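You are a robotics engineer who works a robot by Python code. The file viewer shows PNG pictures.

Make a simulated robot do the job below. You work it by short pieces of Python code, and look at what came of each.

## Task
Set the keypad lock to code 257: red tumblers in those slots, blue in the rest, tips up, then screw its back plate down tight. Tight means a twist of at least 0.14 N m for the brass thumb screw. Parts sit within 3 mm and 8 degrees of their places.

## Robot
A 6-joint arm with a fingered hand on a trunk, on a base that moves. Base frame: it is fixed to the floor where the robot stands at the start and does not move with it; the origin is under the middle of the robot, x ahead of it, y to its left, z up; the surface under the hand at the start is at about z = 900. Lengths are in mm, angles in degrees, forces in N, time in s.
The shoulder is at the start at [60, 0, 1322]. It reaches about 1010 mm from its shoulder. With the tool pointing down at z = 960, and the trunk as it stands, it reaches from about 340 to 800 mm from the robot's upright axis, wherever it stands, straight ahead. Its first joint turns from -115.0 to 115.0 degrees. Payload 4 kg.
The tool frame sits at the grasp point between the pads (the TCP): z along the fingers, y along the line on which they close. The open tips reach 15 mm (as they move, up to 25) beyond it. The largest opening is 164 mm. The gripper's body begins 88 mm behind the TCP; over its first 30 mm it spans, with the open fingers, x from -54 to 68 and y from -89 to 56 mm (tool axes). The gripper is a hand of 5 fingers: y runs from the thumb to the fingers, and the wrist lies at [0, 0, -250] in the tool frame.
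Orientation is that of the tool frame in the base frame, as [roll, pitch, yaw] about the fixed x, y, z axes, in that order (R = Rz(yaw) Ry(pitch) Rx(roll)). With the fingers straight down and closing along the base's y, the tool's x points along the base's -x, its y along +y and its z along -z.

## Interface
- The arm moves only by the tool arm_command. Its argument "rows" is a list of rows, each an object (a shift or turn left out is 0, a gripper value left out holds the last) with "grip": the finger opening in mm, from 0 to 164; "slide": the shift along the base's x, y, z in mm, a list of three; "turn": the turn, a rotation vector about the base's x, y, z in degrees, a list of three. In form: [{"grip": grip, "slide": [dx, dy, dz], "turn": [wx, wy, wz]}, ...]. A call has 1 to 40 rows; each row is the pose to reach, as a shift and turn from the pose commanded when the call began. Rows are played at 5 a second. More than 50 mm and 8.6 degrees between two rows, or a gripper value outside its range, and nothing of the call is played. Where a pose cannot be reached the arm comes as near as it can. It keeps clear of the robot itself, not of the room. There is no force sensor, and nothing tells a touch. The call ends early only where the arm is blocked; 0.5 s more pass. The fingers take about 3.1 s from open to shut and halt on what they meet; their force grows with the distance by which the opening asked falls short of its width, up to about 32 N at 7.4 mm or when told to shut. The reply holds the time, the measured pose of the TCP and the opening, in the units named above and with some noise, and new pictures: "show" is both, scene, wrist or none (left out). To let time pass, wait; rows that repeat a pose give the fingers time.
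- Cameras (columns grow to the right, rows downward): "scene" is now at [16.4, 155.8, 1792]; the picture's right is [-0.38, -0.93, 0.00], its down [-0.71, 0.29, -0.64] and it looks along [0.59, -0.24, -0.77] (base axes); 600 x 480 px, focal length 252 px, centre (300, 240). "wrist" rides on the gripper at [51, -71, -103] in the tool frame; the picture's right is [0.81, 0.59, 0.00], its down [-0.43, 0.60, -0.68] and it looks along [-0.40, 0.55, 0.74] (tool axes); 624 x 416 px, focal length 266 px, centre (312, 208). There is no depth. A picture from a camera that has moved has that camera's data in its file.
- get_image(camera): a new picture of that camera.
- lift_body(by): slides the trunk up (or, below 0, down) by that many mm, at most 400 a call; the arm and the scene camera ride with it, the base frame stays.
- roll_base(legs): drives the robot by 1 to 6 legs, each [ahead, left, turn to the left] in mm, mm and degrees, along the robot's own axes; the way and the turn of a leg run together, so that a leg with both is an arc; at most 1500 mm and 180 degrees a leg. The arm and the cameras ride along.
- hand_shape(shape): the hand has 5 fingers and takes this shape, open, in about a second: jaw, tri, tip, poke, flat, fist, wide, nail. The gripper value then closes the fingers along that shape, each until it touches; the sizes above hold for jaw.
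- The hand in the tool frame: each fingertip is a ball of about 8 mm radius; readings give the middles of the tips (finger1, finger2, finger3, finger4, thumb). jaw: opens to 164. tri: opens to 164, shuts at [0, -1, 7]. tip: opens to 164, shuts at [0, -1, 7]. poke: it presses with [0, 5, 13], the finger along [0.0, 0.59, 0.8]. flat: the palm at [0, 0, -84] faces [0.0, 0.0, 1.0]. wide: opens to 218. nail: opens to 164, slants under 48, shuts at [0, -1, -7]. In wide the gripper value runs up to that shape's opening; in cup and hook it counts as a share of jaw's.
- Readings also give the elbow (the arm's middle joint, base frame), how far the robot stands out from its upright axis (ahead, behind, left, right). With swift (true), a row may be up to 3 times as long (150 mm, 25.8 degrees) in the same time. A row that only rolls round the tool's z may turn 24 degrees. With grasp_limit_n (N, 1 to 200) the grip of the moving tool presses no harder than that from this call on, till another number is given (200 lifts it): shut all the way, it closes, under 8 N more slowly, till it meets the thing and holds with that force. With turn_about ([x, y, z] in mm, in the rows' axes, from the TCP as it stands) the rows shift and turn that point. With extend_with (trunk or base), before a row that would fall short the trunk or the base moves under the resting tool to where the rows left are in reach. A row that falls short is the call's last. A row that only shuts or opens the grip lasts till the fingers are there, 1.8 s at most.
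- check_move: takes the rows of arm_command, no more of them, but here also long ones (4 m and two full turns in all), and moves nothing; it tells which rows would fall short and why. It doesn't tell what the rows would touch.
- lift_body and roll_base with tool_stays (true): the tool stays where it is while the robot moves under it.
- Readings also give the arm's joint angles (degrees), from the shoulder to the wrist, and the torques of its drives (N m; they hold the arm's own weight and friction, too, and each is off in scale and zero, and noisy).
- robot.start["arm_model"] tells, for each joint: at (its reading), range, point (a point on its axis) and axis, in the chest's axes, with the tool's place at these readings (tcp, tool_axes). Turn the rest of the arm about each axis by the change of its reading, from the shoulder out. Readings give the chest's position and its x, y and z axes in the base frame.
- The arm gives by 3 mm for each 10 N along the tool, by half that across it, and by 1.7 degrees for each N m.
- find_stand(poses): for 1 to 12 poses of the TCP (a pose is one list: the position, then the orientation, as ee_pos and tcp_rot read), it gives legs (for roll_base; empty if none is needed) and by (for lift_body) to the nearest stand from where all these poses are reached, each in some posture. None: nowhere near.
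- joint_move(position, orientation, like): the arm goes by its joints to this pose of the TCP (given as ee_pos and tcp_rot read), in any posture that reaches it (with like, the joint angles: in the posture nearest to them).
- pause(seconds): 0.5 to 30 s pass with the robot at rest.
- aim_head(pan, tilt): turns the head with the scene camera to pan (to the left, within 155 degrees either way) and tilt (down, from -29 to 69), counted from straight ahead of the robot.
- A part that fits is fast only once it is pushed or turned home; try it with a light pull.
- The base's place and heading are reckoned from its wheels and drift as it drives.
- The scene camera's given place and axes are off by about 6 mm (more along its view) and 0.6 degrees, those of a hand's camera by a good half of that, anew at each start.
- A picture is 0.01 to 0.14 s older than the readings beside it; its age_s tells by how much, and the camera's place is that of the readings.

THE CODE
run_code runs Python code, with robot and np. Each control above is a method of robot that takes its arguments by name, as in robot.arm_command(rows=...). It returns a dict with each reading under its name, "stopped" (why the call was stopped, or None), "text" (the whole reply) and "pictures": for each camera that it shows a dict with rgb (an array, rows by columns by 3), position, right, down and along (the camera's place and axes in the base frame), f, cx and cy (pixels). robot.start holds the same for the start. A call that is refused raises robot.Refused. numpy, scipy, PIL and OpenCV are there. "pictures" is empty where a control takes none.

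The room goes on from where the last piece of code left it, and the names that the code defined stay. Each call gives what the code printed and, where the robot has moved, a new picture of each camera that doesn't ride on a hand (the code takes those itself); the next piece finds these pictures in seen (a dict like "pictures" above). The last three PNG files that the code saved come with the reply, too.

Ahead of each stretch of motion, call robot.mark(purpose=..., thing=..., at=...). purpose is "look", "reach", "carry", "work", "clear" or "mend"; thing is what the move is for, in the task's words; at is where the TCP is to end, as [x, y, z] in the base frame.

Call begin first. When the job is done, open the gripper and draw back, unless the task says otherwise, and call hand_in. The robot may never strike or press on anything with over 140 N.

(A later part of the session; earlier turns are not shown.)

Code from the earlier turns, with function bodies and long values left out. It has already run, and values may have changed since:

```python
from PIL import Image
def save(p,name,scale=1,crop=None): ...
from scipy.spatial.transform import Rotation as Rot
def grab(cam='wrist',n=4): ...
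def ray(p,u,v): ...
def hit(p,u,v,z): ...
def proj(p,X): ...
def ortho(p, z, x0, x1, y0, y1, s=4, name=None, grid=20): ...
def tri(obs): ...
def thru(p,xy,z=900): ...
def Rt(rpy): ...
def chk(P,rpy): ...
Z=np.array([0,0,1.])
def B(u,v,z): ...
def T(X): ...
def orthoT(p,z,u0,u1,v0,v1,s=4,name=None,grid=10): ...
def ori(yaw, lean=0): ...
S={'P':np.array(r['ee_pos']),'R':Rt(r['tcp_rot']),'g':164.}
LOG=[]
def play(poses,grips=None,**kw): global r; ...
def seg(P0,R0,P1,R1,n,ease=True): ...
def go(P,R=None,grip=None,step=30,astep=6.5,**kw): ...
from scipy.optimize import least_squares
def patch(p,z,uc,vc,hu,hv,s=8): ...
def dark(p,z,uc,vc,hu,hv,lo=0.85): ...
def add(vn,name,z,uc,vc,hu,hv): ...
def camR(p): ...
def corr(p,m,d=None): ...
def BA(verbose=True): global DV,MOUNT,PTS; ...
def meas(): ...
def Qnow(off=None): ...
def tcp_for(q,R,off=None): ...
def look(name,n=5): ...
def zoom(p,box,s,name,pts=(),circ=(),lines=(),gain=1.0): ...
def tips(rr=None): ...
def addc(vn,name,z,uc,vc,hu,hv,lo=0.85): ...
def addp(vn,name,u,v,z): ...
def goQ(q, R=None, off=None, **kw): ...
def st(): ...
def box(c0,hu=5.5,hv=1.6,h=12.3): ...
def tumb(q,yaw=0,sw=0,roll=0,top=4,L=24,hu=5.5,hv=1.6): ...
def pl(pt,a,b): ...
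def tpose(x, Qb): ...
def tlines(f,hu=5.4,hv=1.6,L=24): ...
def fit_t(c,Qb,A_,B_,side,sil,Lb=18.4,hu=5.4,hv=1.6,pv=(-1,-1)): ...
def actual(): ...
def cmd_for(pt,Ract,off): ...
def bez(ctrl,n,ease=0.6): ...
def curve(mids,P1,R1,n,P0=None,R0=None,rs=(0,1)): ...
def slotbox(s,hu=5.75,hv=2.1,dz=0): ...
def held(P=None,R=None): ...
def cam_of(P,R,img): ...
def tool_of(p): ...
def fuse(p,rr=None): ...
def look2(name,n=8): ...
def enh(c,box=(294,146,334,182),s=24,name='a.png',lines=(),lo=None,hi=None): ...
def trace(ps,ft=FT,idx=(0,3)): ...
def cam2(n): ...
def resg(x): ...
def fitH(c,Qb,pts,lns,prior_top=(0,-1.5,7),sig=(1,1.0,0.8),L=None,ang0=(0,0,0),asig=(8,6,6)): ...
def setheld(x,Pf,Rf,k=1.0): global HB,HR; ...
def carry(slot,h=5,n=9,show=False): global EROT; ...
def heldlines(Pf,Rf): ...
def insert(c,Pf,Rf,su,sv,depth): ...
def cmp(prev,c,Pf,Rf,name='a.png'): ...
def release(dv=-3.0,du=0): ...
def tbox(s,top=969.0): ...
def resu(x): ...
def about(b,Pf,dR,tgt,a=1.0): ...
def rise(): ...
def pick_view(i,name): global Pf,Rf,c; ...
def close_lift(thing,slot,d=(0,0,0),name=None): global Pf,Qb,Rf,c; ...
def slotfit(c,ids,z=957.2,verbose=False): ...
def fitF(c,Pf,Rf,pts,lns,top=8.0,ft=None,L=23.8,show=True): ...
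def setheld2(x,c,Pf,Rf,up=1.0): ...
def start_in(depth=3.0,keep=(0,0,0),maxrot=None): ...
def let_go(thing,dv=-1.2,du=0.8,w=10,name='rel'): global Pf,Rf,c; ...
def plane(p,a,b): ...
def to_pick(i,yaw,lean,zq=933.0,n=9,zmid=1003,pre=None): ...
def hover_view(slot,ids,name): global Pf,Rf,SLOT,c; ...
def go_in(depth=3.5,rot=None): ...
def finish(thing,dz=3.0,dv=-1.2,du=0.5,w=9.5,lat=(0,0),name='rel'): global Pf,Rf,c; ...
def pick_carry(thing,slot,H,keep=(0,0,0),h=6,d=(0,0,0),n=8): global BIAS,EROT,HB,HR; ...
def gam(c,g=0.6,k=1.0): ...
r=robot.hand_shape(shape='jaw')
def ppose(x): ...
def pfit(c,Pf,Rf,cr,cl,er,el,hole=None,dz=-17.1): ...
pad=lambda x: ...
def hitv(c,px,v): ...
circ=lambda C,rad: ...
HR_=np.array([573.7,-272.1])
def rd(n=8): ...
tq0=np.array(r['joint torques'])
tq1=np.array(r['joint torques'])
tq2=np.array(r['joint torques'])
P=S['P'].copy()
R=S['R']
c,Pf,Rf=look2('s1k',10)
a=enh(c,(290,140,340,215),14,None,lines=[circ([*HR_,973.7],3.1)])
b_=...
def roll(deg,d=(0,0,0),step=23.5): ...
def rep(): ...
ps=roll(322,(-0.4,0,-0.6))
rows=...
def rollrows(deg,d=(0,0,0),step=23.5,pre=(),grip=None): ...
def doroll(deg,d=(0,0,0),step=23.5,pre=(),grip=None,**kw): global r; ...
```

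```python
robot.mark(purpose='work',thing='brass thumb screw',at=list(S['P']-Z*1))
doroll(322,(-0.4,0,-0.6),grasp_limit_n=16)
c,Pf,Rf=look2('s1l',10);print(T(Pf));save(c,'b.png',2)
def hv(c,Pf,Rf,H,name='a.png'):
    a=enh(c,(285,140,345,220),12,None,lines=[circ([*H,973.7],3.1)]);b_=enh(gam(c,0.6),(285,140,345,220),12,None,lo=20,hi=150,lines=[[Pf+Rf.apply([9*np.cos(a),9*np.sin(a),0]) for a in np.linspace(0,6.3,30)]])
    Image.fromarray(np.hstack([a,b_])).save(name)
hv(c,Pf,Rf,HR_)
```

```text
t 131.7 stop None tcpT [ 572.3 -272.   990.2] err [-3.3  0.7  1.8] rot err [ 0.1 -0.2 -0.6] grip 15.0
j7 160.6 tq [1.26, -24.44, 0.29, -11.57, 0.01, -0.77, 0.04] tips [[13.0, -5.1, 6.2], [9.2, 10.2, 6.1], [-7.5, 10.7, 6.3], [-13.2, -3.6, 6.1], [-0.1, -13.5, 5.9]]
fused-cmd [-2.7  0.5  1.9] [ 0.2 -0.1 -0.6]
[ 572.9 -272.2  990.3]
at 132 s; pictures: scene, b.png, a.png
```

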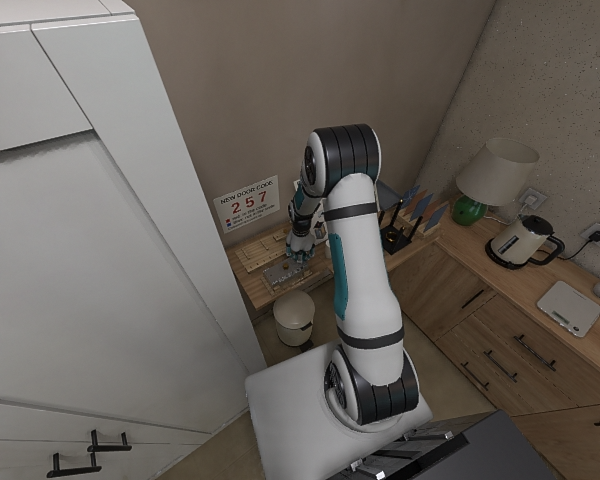

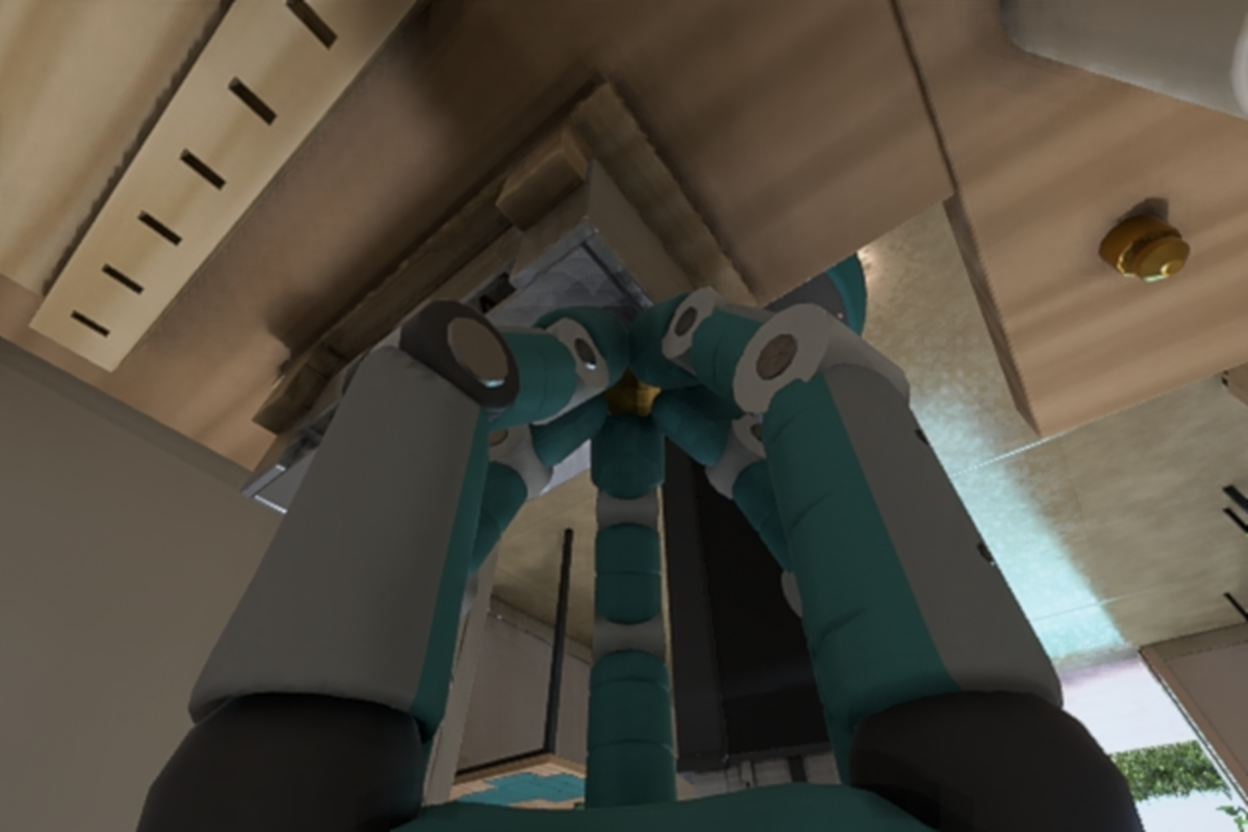

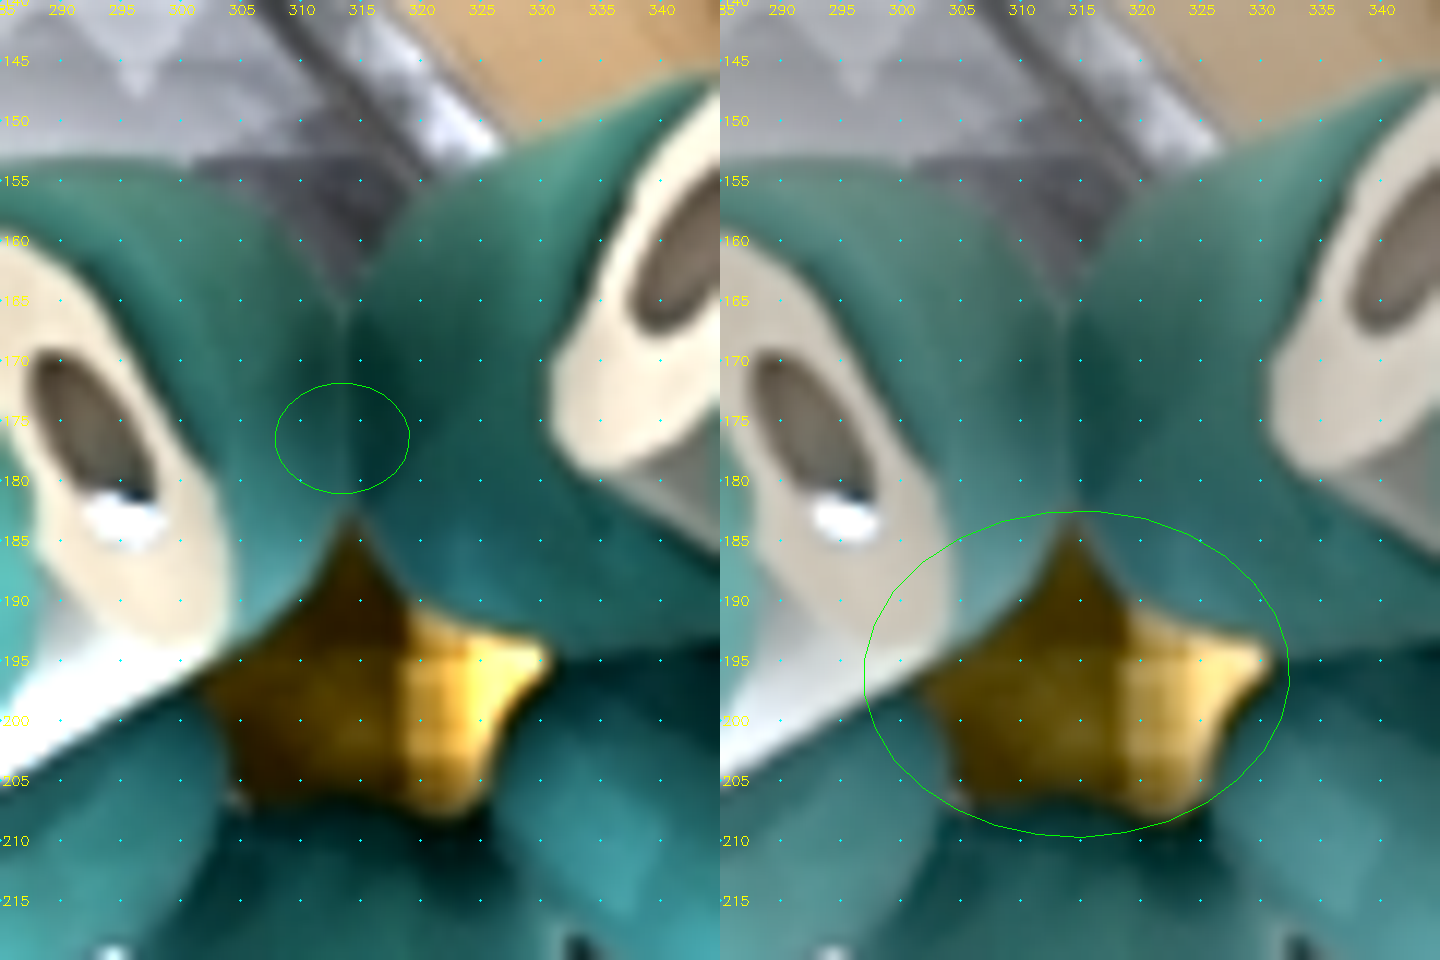

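```python
def rewind(deg=-322,d=(0,0,1.6),w=25):
    global r
    sl=[float(a) for a in B(*d)];ax=S['R'].apply([0,0,1]);n=int(np.ceil(abs(deg)/23.5))
    rows=[{'slide':sl},{'slide':sl,'grip':float(w)}]+[{'slide':sl,'turn':[float(a) for a in ax*deg*(i+1)/n]} for i in range(n)]
    r=robot.arm_command(rows=rows);LOG.append(r)
    S['P']=S['P']+B(*d);S['R']=S['R']*Rot.from_euler('z',deg,degrees=True)
    e=(Rt(r['tcp_rot'])*S['R'].inv()).as_rotvec(degrees=True)
    print('t',r['t'],'stop',r['stopped'],'tcpT',T(r['ee_pos']),'err',T(np.array(r['ee_pos'])-S['P']),'rot err',T(e),'grip',r['grip_width']);rep()
rewind(-322,(-0.6,0,1.8),25)
c,Pf,Rf=look2('s1m',10);print(T(Pf));save(c,'b.png',2);hv(c,Pf,Rf,HR_)
```

```text
t 136.0 stop None tcpT [ 572.4 -272.2  991.1] err [-2.6  0.5  0.9] rot err [ 0.1  0.1 -0.1] grip 24.5
j7 -161.7 tq [0.71, -25.92, 0.12, -9.73, 0.14, -0.05, 0.03] tips [[20.2, -6.1, 5.8], [11.9, 16.5, 6.7], [-12.1, 17.0, 6.7], [-19.9, -6.6, 7.6], [-0.4, -20.1, 7.4]]
fused-cmd [-2.8  0.2  1.3] [ 0.2  0.2 -0.1]
[ 572.2 -272.5  991.5]
at 136 s; pictures: scene, b.png, a.png
```

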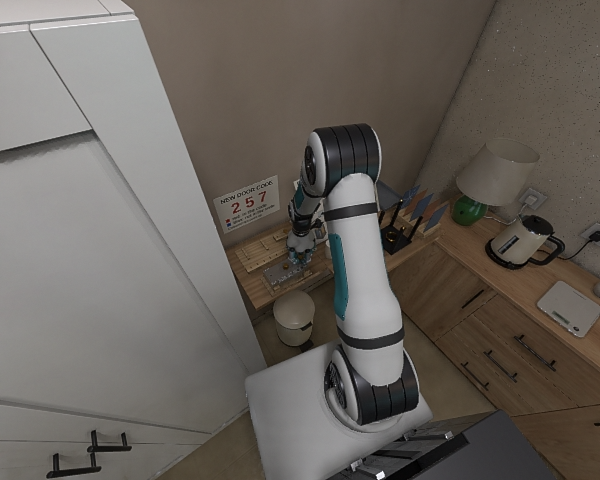

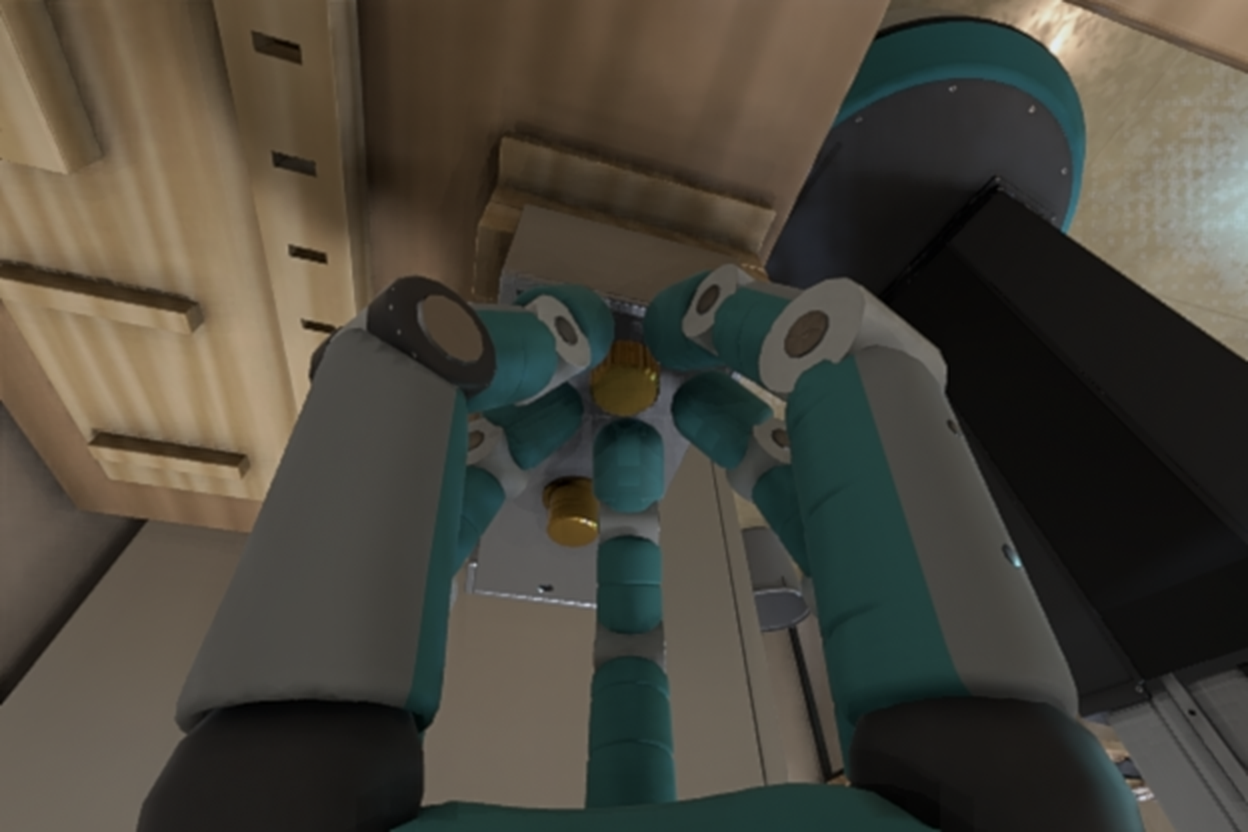

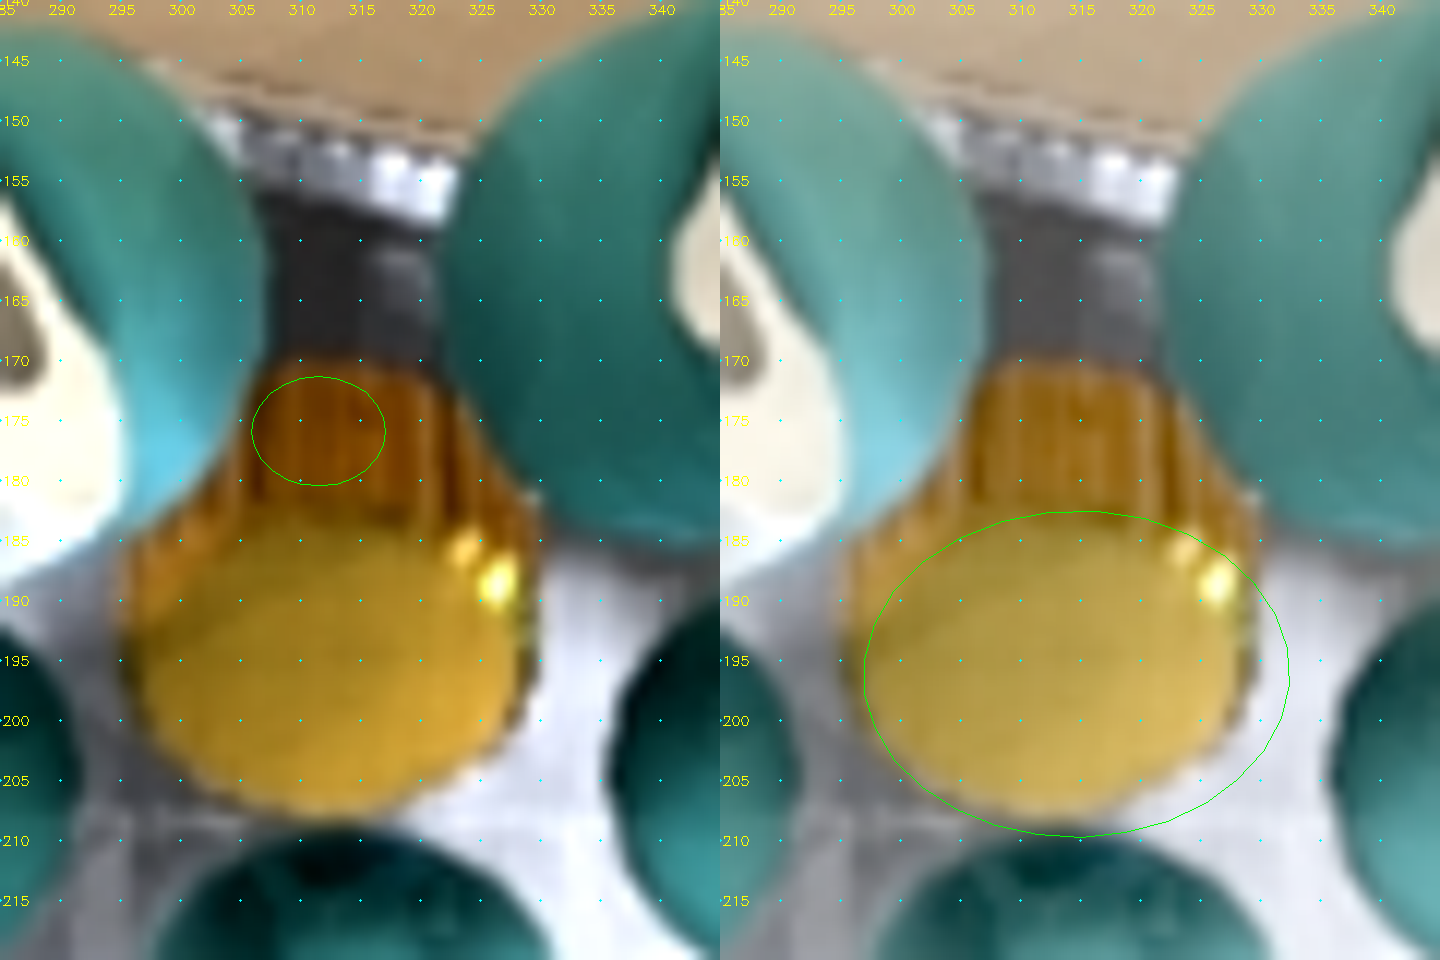

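```python
def stroke(deg=322,d0=(0,0,0),d=(0,0,-1.2),lim=16):
    global r
    s0=B(*d0);ax=S['R'].apply([0,0,1]);n=int(np.ceil(abs(deg)/23.5));fl=lambda v:[float(a) for a in v]
    rows=([{'slide':fl(s0)}] if np.any(d0) else [])+[{'slide':fl(s0),'grip':6.0}]+[{'slide':fl(s0+B(*d)*(i+1)/n),'turn':fl(ax*deg*(i+1)/n)} for i in range(n)]
    r=robot.arm_command(rows=rows,grasp_limit_n=lim);LOG.append(r)
    S['P']=S['P']+s0+B(*d);S['R']=S['R']*Rot.from_euler('z',deg,degrees=True)
    e=(Rt(r['tcp_rot'])*S['R'].inv()).as_rotvec(degrees=True)
    print('t',r['t'],'stop',r['stopped'],'tcpT',T(r['ee_pos']),'err',T(np.array(r['ee_pos'])-S['P']),'rot err',T(e),'grip',r['grip_width']);rep()
stroke(322,(0.8,0,0),(0,0,-1.3))
c,Pf,Rf=look2('s1n',6);print(T(Pf))
```

```text
t 140.4 stop None tcpT [ 573.4 -271.6  989.1] err [-2.4  1.1  0.2] rot err [ 0.1  0.2 -0.3] grip 13.4
j7 160.9 tq [1.2, -26.65, -0.05, -11.78, -0.09, -0.66, 0.03] tips [[13.7, -4.9, 6.4], [8.0, 11.5, 6.0], [-8.5, 11.2, 5.8], [-13.3, -5.1, 6.1], [0.3, -13.0, 5.8]]
fused-cmd [-2.2  1.   1. ] [ 0.1  0.3 -0.3]
[ 573.6 -271.7  990. ]
at 140 s; pictures: scene
```

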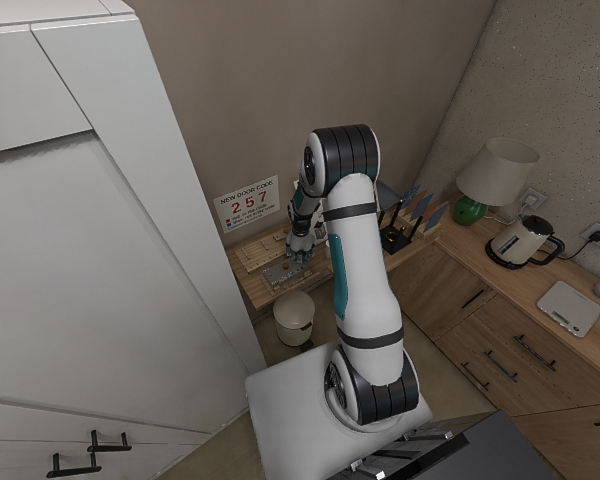

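```python
rewind(-322,(0,0,0.7),25)
c,Pf,Rf=look2('s1o',10);print(T(Pf));hv(c,Pf,Rf,HR_)
```

```text
t 144.9 stop None tcpT [ 573.9 -273.5  990.6] err [-1.9 -0.8  1. ] rot err [ 0.3  0.1 -0.1] grip 24.0
j7 -161.6 tq [0.91, -25.67, -0.13, -10.04, -0.03, 0.15, 0.11] tips [[18.6, -6.3, 7.5], [12.0, 16.2, 6.7], [-11.3, 16.5, 6.9], [-19.2, -6.1, 5.7], [-0.3, -20.1, 6.7]]
fused-cmd [-1.6 -0.7  0.9] [ 0.2  0.2 -0. ]
[ 574.2 -273.4  990.5]
at 145 s; pictures: scene, a.png
```

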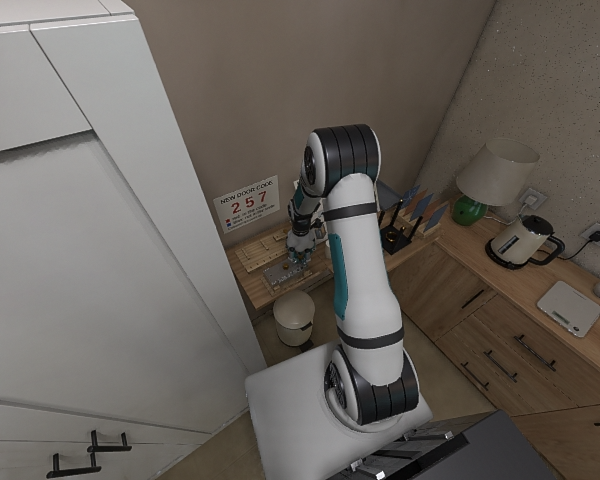

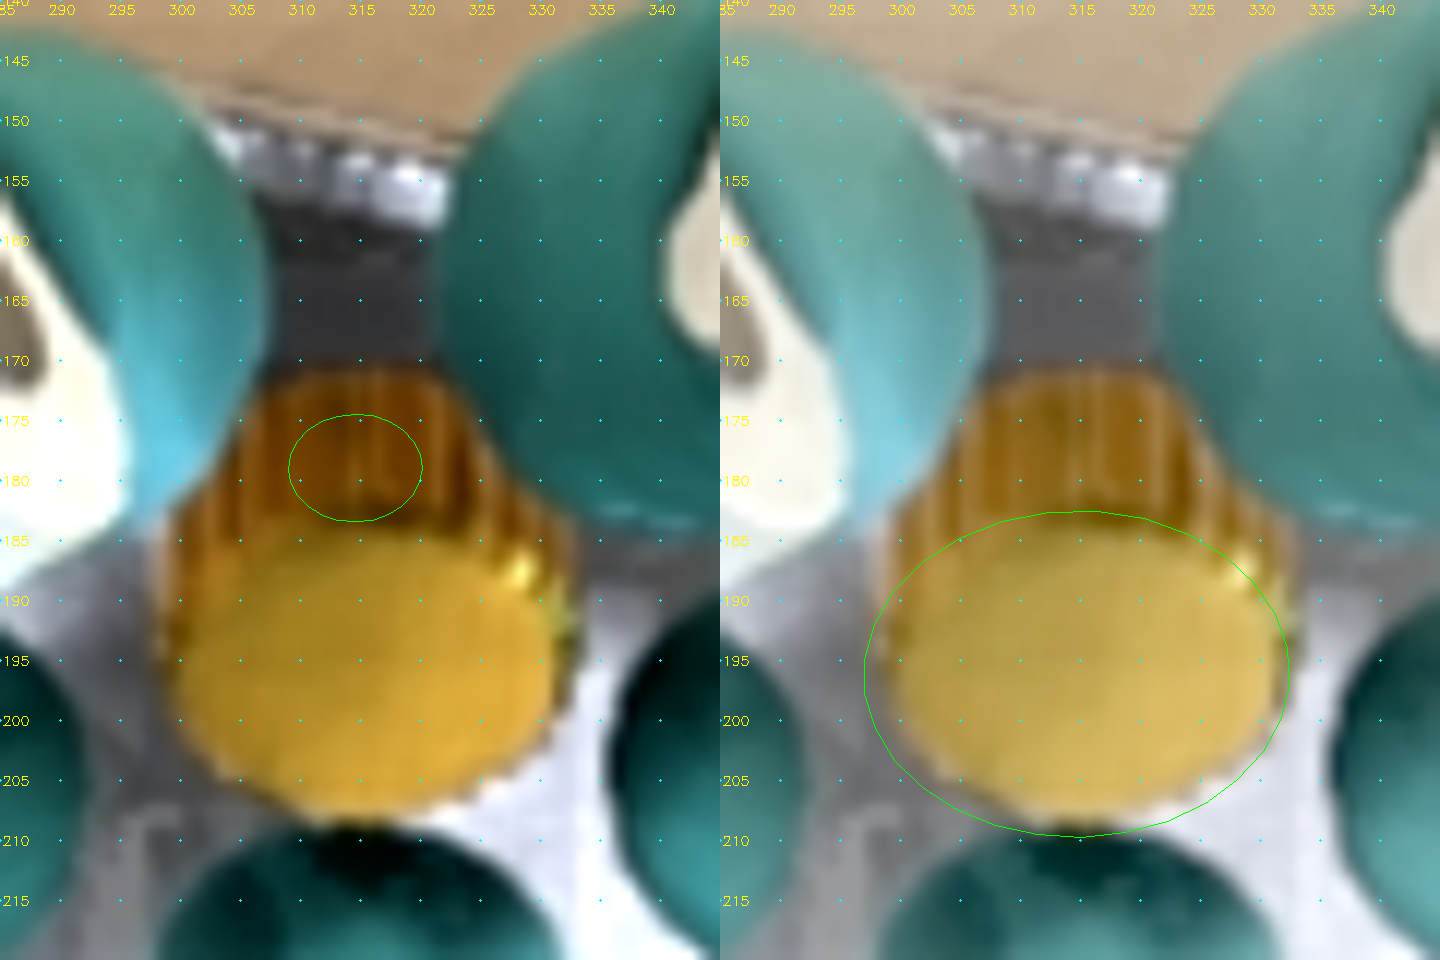

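```python
from scipy import ndimage as ndi
def shift_of(A,Bm,box,chan=None,rng=6):
    g=lambda im:(im.mean(2) if chan is None else chan(im))
    a,b=g(A),g(Bm);ys,xs=np.mgrid[box[1]:box[3],box[0]:box[2]]
    a0=ndi.gaussian_filter(a,0.7)[box[1]:box[3],box[0]:box[2]];a0=(a0-a0.mean())/a0.std();bs=ndi.gaussian_filter(b,0.7)
    def res(s):
        q=ndi.map_coordinates(bs,[ys+s[1],xs+s[0]],order=3);return ((q-q.mean())/q.std()-a0).ravel()
    best=min([(np.sum(res((i,j))**2),i,j) for i in range(-rng,rng+1,2) for j in range(-rng,rng+1,2)])
    s=least_squares(res,best[1:],diff_step=None,x_scale=1.0);return s.x.round(2)
def headfit(c,Pf,Rf,H,show='a.png'):
    # silhouette of the head's top (brass against steel), far half
    im=c['rgb'];y=(im[...,0]-im[...,2])/(im.sum(2)+30)
    cx,cy=proj(c,Pf+Rf.apply([0,0,1]));pts=[]
    for a in np.radians(np.r_[-10:66:4,114:191:4]):
        rr=np.arange(8,24,0.1);X=cx+rr*np.cos(a);Y=cy+0.78*rr*np.sin(a)
        v=ndi.map_coordinates(y,[Y-.5,X-.5],order=1);th=(np.median(v[:20])+np.median(v[-25:]))/2
        k=np.argmax(v<th);pts.append((X[k],Y[k]))
    pts=np.array(pts)
    def res(x): 
        W=np.array([T(hit(c,*p,x[0])) for p in pts]);return np.hypot(W[:,0]-H[0]-x[1]*lat[0],W[:,1]-H[1]-x[1]*lat[1])-x[2]
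    d=T(Pf-c['position'])[:2];d/=np.linalg.norm(d);lat=np.array([-d[1],d[0]])
    s=least_squares(res,[990,0,9],loss='soft_l1',f_scale=0.2);return s.x.round(2)
cm,Pm,Rm=cam2('s1m');co,Po,Ro=cam2('s1o')
for nm,box in [('rim',(303,143,322,160)),('knob',(268,236,296,277)),('leftend',(232,280,292,305)),('nearbase',(245,62,385,130)),('head',(300,196,330,209))]:
    print(nm,shift_of(cm['rgb'],co['rgb'],box))
print(headfit(cm,Pm,Rm,HR_),headfit(co,Po,Ro,HR_))
```

```text
rim [0.4 0.4]
knob [2.3 0.9]
leftend [2.5 0.7]
nearbase [2.4 1. ]
head [3.2 0.2]
[990.3   0.3   8.7] [987.7   0.3   8.9]
at 145 s; pictures: none, as the robot has not moved
```

```python
stroke(322,(0,0,0),(-0.3,0,-0.8))
```

```text
t 149.2 stop None tcpT [ 574.1 -272.3  988.3] err [-1.4  0.4 -0.5] rot err [ 0.3  0.1 -0.3] grip 13.0
j7 160.6 tq [0.72, -26.24, 0.18, -9.96, -0.13, 0.09, 0.08] tips [[13.3, -5.4, 5.8], [9.0, 11.1, 6.7], [-8.2, 11.3, 6.5], [-12.7, -3.9, 5.3], [-0.1, -12.8, 5.5]]
at 149 s; pictures: scene
```

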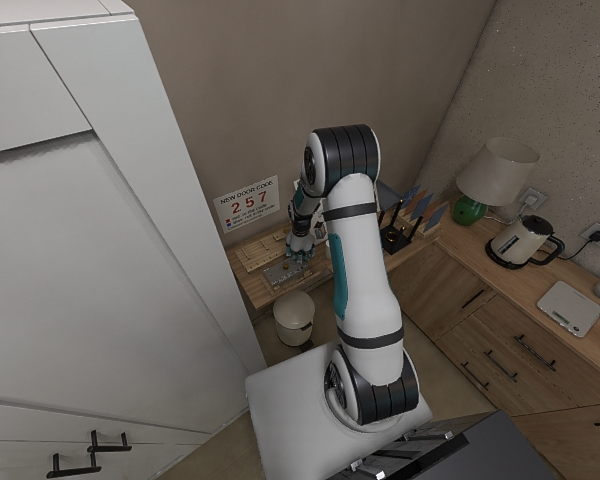

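```python
rewind(-322,(0,0,0.6),25)
c,Pf,Rf=look2('s1p',10);print(T(Pf));hv(c,Pf,Rf,HR_)
def adv(A,Bv):
    a,b=cam2(A)[0]['rgb'],cam2(Bv)[0]['rgb']
    o={nm:shift_of(a,b,box) for nm,box in [('rim',(303,143,322,160)),('knob',(268,236,296,277)),('nearbase',(245,62,385,130)),('head',(300,196,330,209))]}
    lock=o['rim'][1]+0.22*(o['head'][0]-o['rim'][0]);print(o,'advance mm',round((lock-o['head'][1])/1.29,2))
adv('s1o','s1p');adv('s1m','s1p')
```

```text
t 153.7 stop None tcpT [ 573.6 -273.9  990.3] err [-1.9 -1.2  0.9] rot err [-0.   0.3 -0.1] grip 24.6
j7 -161.3 tq [0.54, -26.37, 0.02, -9.19, -0.06, 0.08, 0.09] tips [[19.8, -5.7, 5.8], [11.4, 16.2, 6.1], [-11.6, 16.1, 5.8], [-18.5, -6.1, 6.5], [0.1, -19.9, 6.5]]
fused-cmd [-1.5 -0.9  1.1] [ 0.   0.3 -0.2]
[ 574.  -273.6  990.5]
{'rim': array([-0.3,  0.9]), 'knob': array([-1.6,  0.8]), 'nearbase': array([-2. ,  0.5]), 'head': array([-1.7, -0.1])} advance mm 0.54
{'rim': array([-0.3,  1.3]), 'knob': array([0.6, 1.7]), 'nearbase': array([0.6, 1.6]), 'head': array([0.8, 0.1])} advance mm 1.07
at 154 s; pictures: scene, a.png
```

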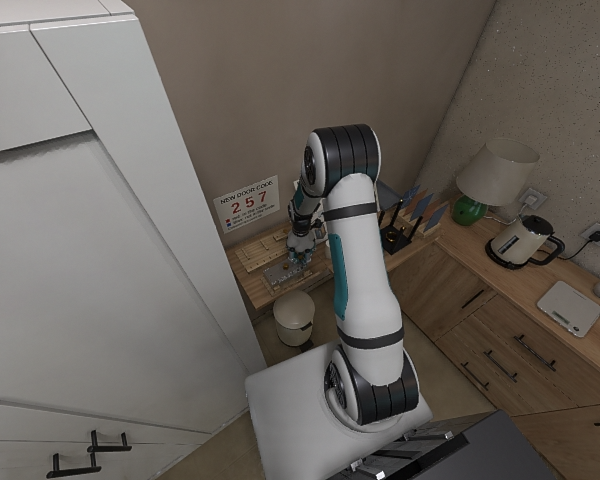

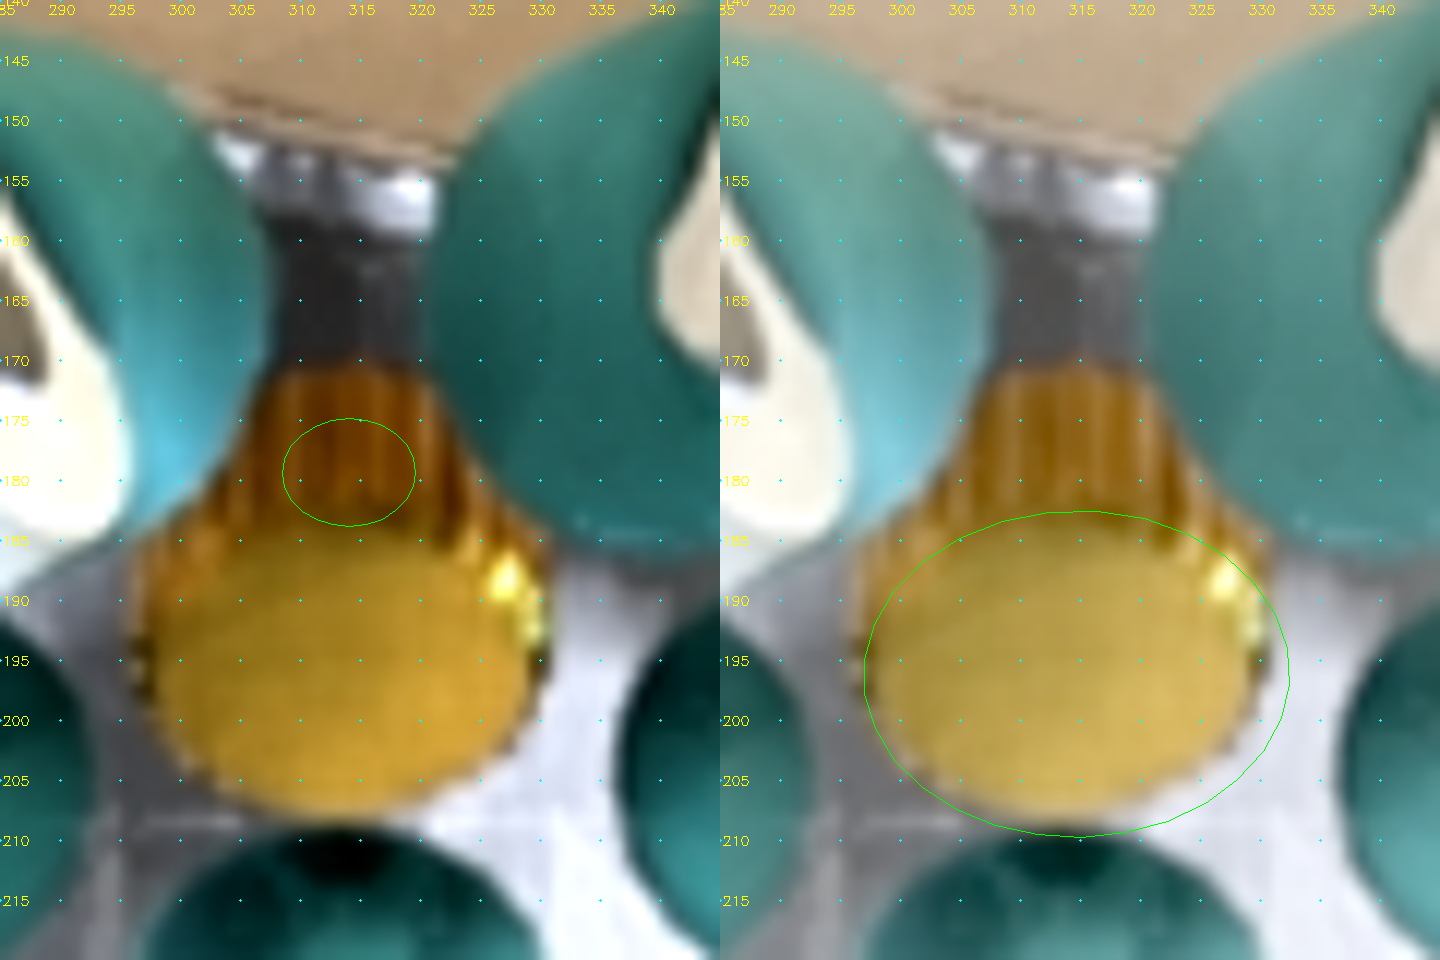

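```python
stroke(322,(0,0,0),(0.1,0.4,-0.6))
```

```text
t 158.0 stop None tcpT [ 573.9 -272.3  988.7] err [-1.7 -0.  -0.1] rot err [ 0.1  0.2 -0.3] grip 13.0
j7 161.0 tq [-0.75, -25.24, 0.13, -7.52, 0.54, 0.77, 0.07] tips [[12.1, -2.9, 5.9], [9.1, 10.7, 6.7], [-8.7, 10.9, 6.3], [-13.2, -4.8, 6.1], [-0.1, -13.8, 6.1]]
at 158 s; pictures: scene
```

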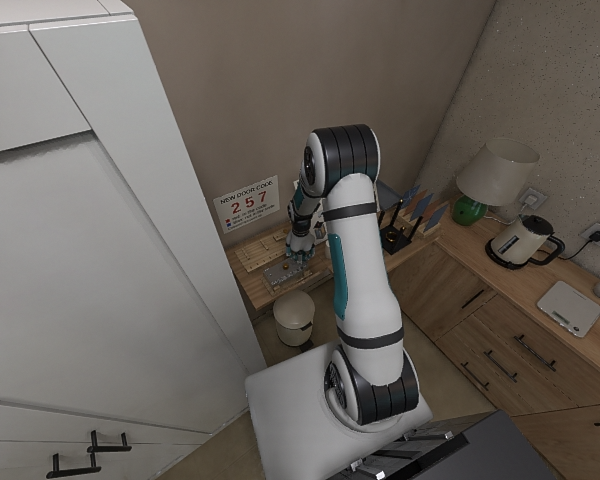

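```python
rewind(-322,(0,-0.2,0.5),25)
c,Pf,Rf=look2('s1q',10);print(T(Pf));hv(c,Pf,Rf,HR_)
adv('s1p','s1q');adv('s1m','s1q')
```

```text
t 162.5 stop None tcpT [ 573.2 -271.6  990.3] err [-2.4  0.9  1. ] rot err [0.  0.2 0.1] grip 25.0
j7 -161.5 tq [1.05, -25.18, 0.27, -9.84, 0.14, 0.13, 0.07] tips [[20.5, -6.4, 6.4], [12.1, 16.2, 6.1], [-12.5, 16.0, 6.7], [-18.9, -5.5, 6.8], [-0.4, -20.2, 6.3]]
fused-cmd [-1.8  0.7  0.9] [0.  0.2 0.1]
[ 573.8 -271.8  990.3]
{'rim': array([ 1.1, -1.8]), 'knob': array([ 1. , -1.1]), 'nearbase': array([ 2. , -1.8]), 'head': array([ 1.6, -2.2])} advance mm 0.45
{'rim': array([-0.3, -0.9]), 'knob': array([1.6, 0.6]), 'nearbase': array([ 2.7, -0.1]), 'head': array([ 2.5, -1.9])} advance mm 1.26
at 162 s; pictures: scene, a.png
```

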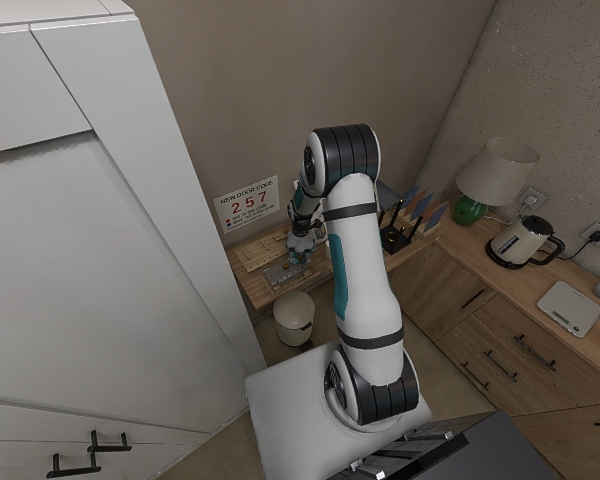

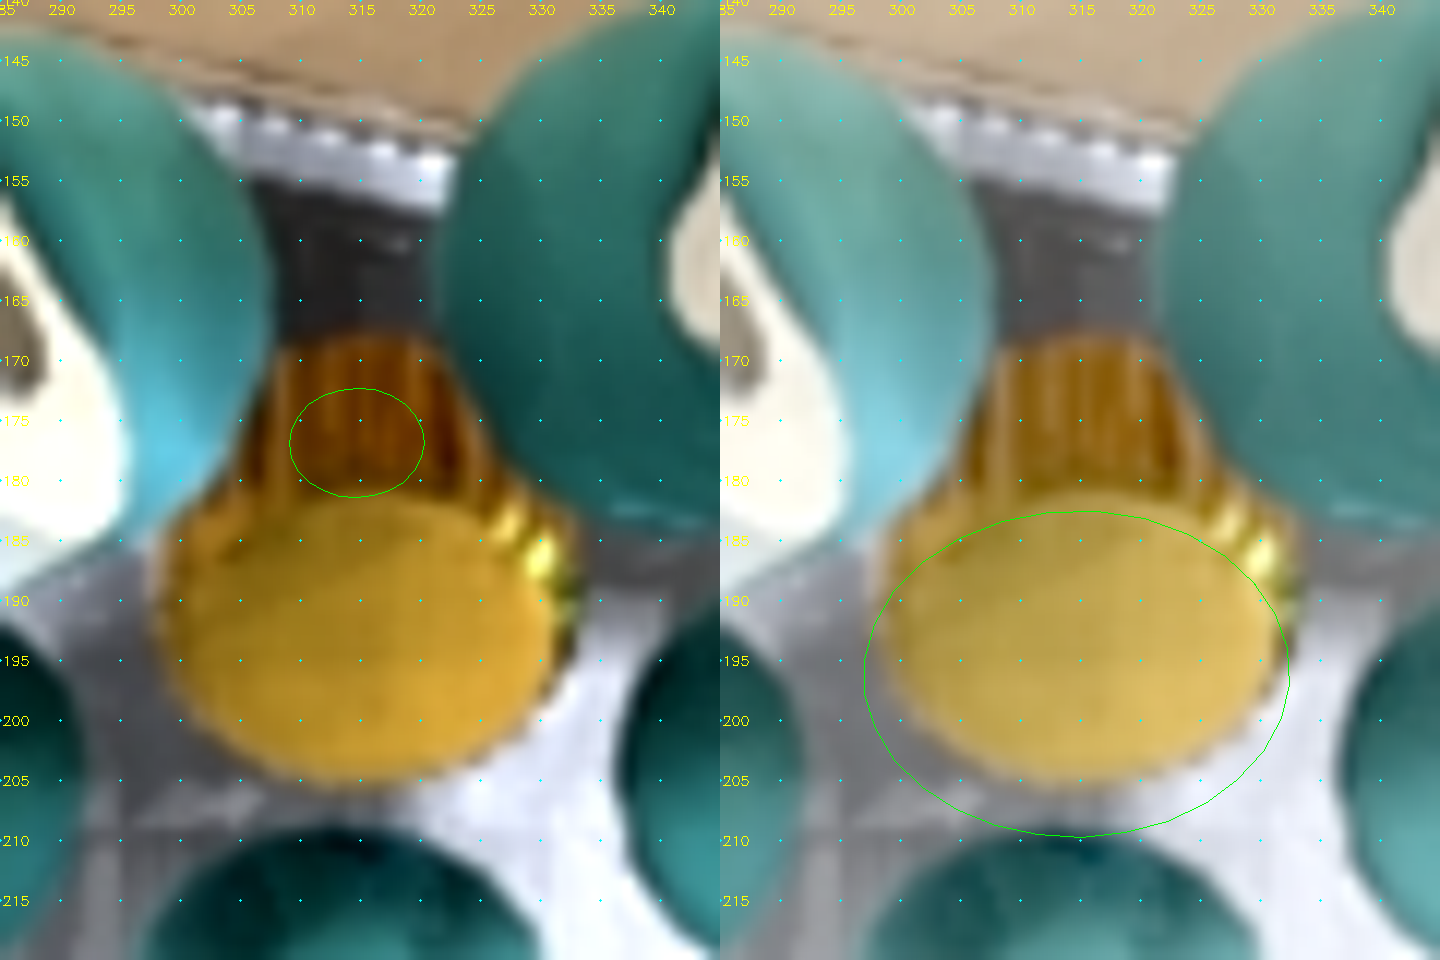

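```python
def edge(im,x,y0,y1,rising,hw=2):
    ys=np.arange(y0,y1,0.05);v=np.mean([ndi.map_coordinates(im,[ys-.5,np.full_like(ys,xx-.5)],order=3) for xx in np.arange(x-hw,x+hw+.1,1)],0)
    g=np.gradient(ndi.gaussian_filter1d(v,10));return ys[np.argmax(g if rising else -g)]
def headz(name,H,side=-1,x0=None):
    c,Pf,Rf=cam2(name);im=c['rgb'];L=im.mean(2);Y=im[...,0]-im[...,2]
    fit=headfit(c,Pf,Rf,H);cx=proj(c,B(*H,fit[0]))[0]
    d=T(Pf-c['position'])[:2];d/=np.linalg.norm(d);lat=np.array([-d[1],d[0]]);cx=proj(c,B(*(H+fit[1]*lat),fit[0]))[0]
    yr=edge(L,cx,154,162,False);yb=edge(Y,cx,164,174,True);yf=edge(Y,cx,200,212,False)
    Rm=T(hit(c,cx,yr,973.7));C=Rm[:2]+d*10.6/abs(d[1]);o=T(c['position'])
    def zat(y,rho):
        dd=T(ray(c,cx,y));t=((C+d*rho-o[:2])@d)/(dd[:2]@d);return o[2]+t*dd[2]
    print(name,'cx %.1f rim %.2f bot %.2f far %.2f'%(cx,yr,yb,yf),'C',C.round(1),'z bottom %.2f top %.2f'%(zat(yb,-8.9),zat(yf,8.6)))
for k in ['s1m','s1o','s1p','s1q']: headz(k,HR_)
ims=[enh(gam(cam2(k)[0],0.7),(295,148,335,212),11,None,lo=15,hi=140) for k in ['s1m','s1o','s1p','s1q']];Image.fromarray(np.hstack(ims)).save('a.png')
```

```text
s1m cx 312.2 rim 156.55 bot 170.35 far 208.05 C [ 573.5 -273.7] z bottom 983.22 top 992.25
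s1o cx 315.4 rim 157.70 bot 170.90 far 208.35 C [ 573.9 -274.9] z bottom 982.59 top 991.41
s1p cx 313.1 rim 158.40 bot 170.75 far 208.10 C [ 574.6 -274.5] z bottom 981.87 top 990.76
s1q cx 315.3 rim 156.35 bot 168.05 far 205.15 C [ 573.8 -274.2] z bottom 981.26 top 989.73
at 162 s; pictures: a.png
```

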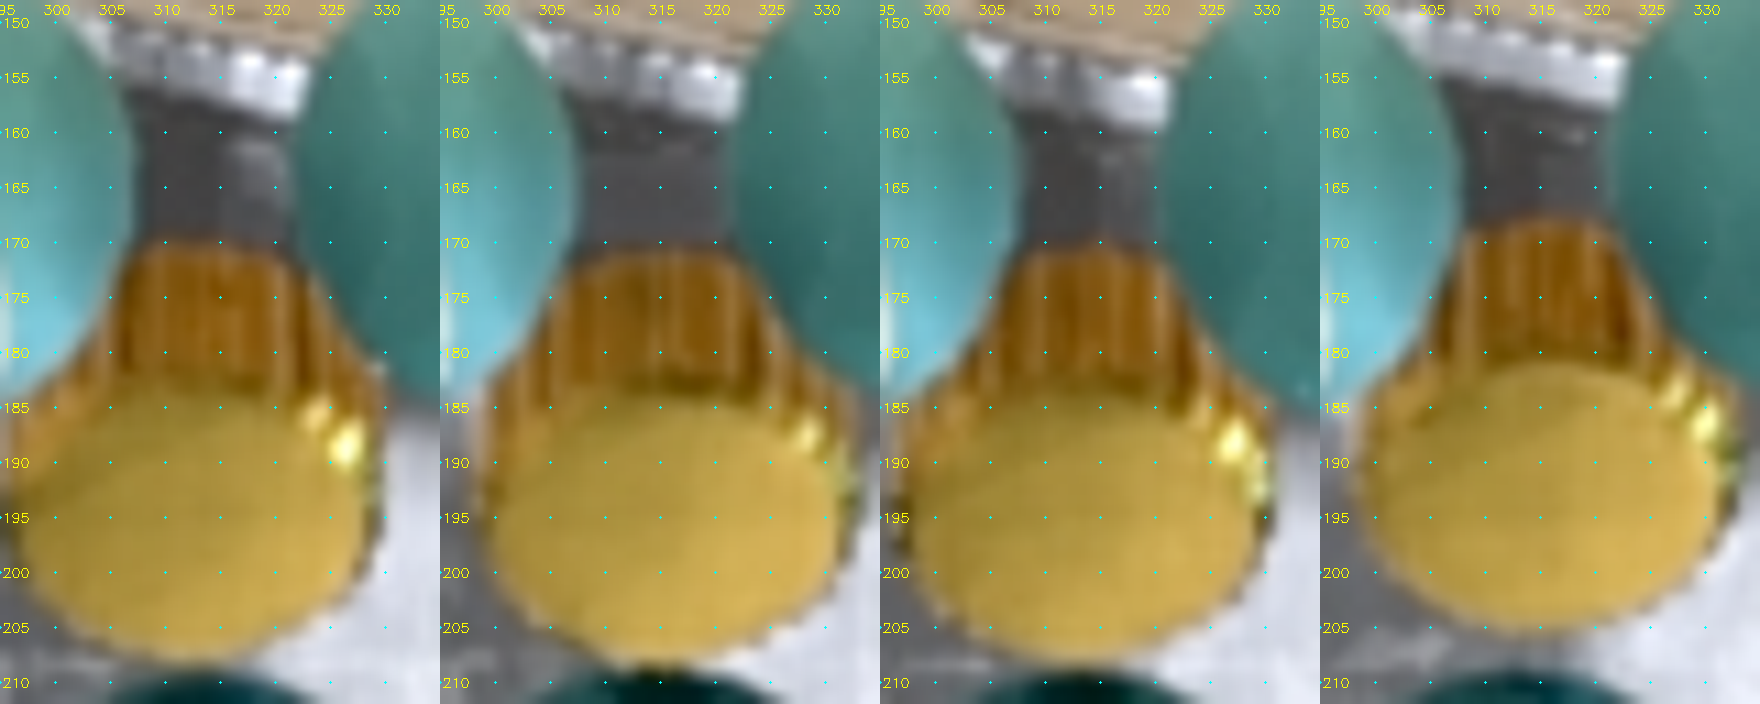

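```python
stroke(322,(0,0,0),(0,0,-0.5))
```

```text
t 166.6 stop None tcpT [ 573.6 -271.2  987.7] err [-2.   1.3 -1.1] rot err [ 0.2  0.1 -0.2] grip 14.1
j7 160.8 tq [-0.39, -27.99, 0.04, -9.9, 0.37, 0.2, 0.03] tips [[13.5, -5.3, 6.4], [8.2, 12.6, 6.2], [-6.8, 11.3, 5.8], [-12.0, -3.7, 5.4], [0.5, -13.7, 6.3]]
at 167 s; pictures: scene
```

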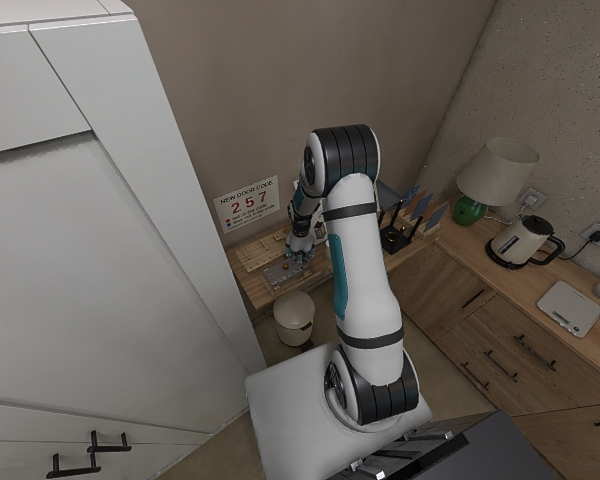

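```python
rewind(-322,(0,-0.2,0.4),25)
c,Pf,Rf=look2('s1r',10);print(T(Pf));hv(c,Pf,Rf,HR_);headz('s1r',HR_)
```

```text
t 171.1 stop None tcpT [ 573.2 -272.4  989.1] err [-2.4  0.3 -0.1] rot err [ 0.2 -0.4  0.2] grip 24.7
j7 -162.3 tq [0.77, -26.09, 0.14, -9.27, 0.13, -0.02, 0.05] tips [[19.2, -5.7, 5.5], [11.8, 16.9, 6.3], [-12.1, 17.2, 7.4], [-19.0, -6.9, 6.2], [0.1, -20.4, 6.8]]
fused-cmd [-1.6  0.   0.2] [ 0.2 -0.3  0.2]
[ 574.  -272.7  989.5]
s1r cx 314.2 rim 157.50 bot 168.60 far 205.70 C [ 574.7 -274.7] z bottom 980.70 top 989.19
at 171 s; pictures: scene, a.png
```

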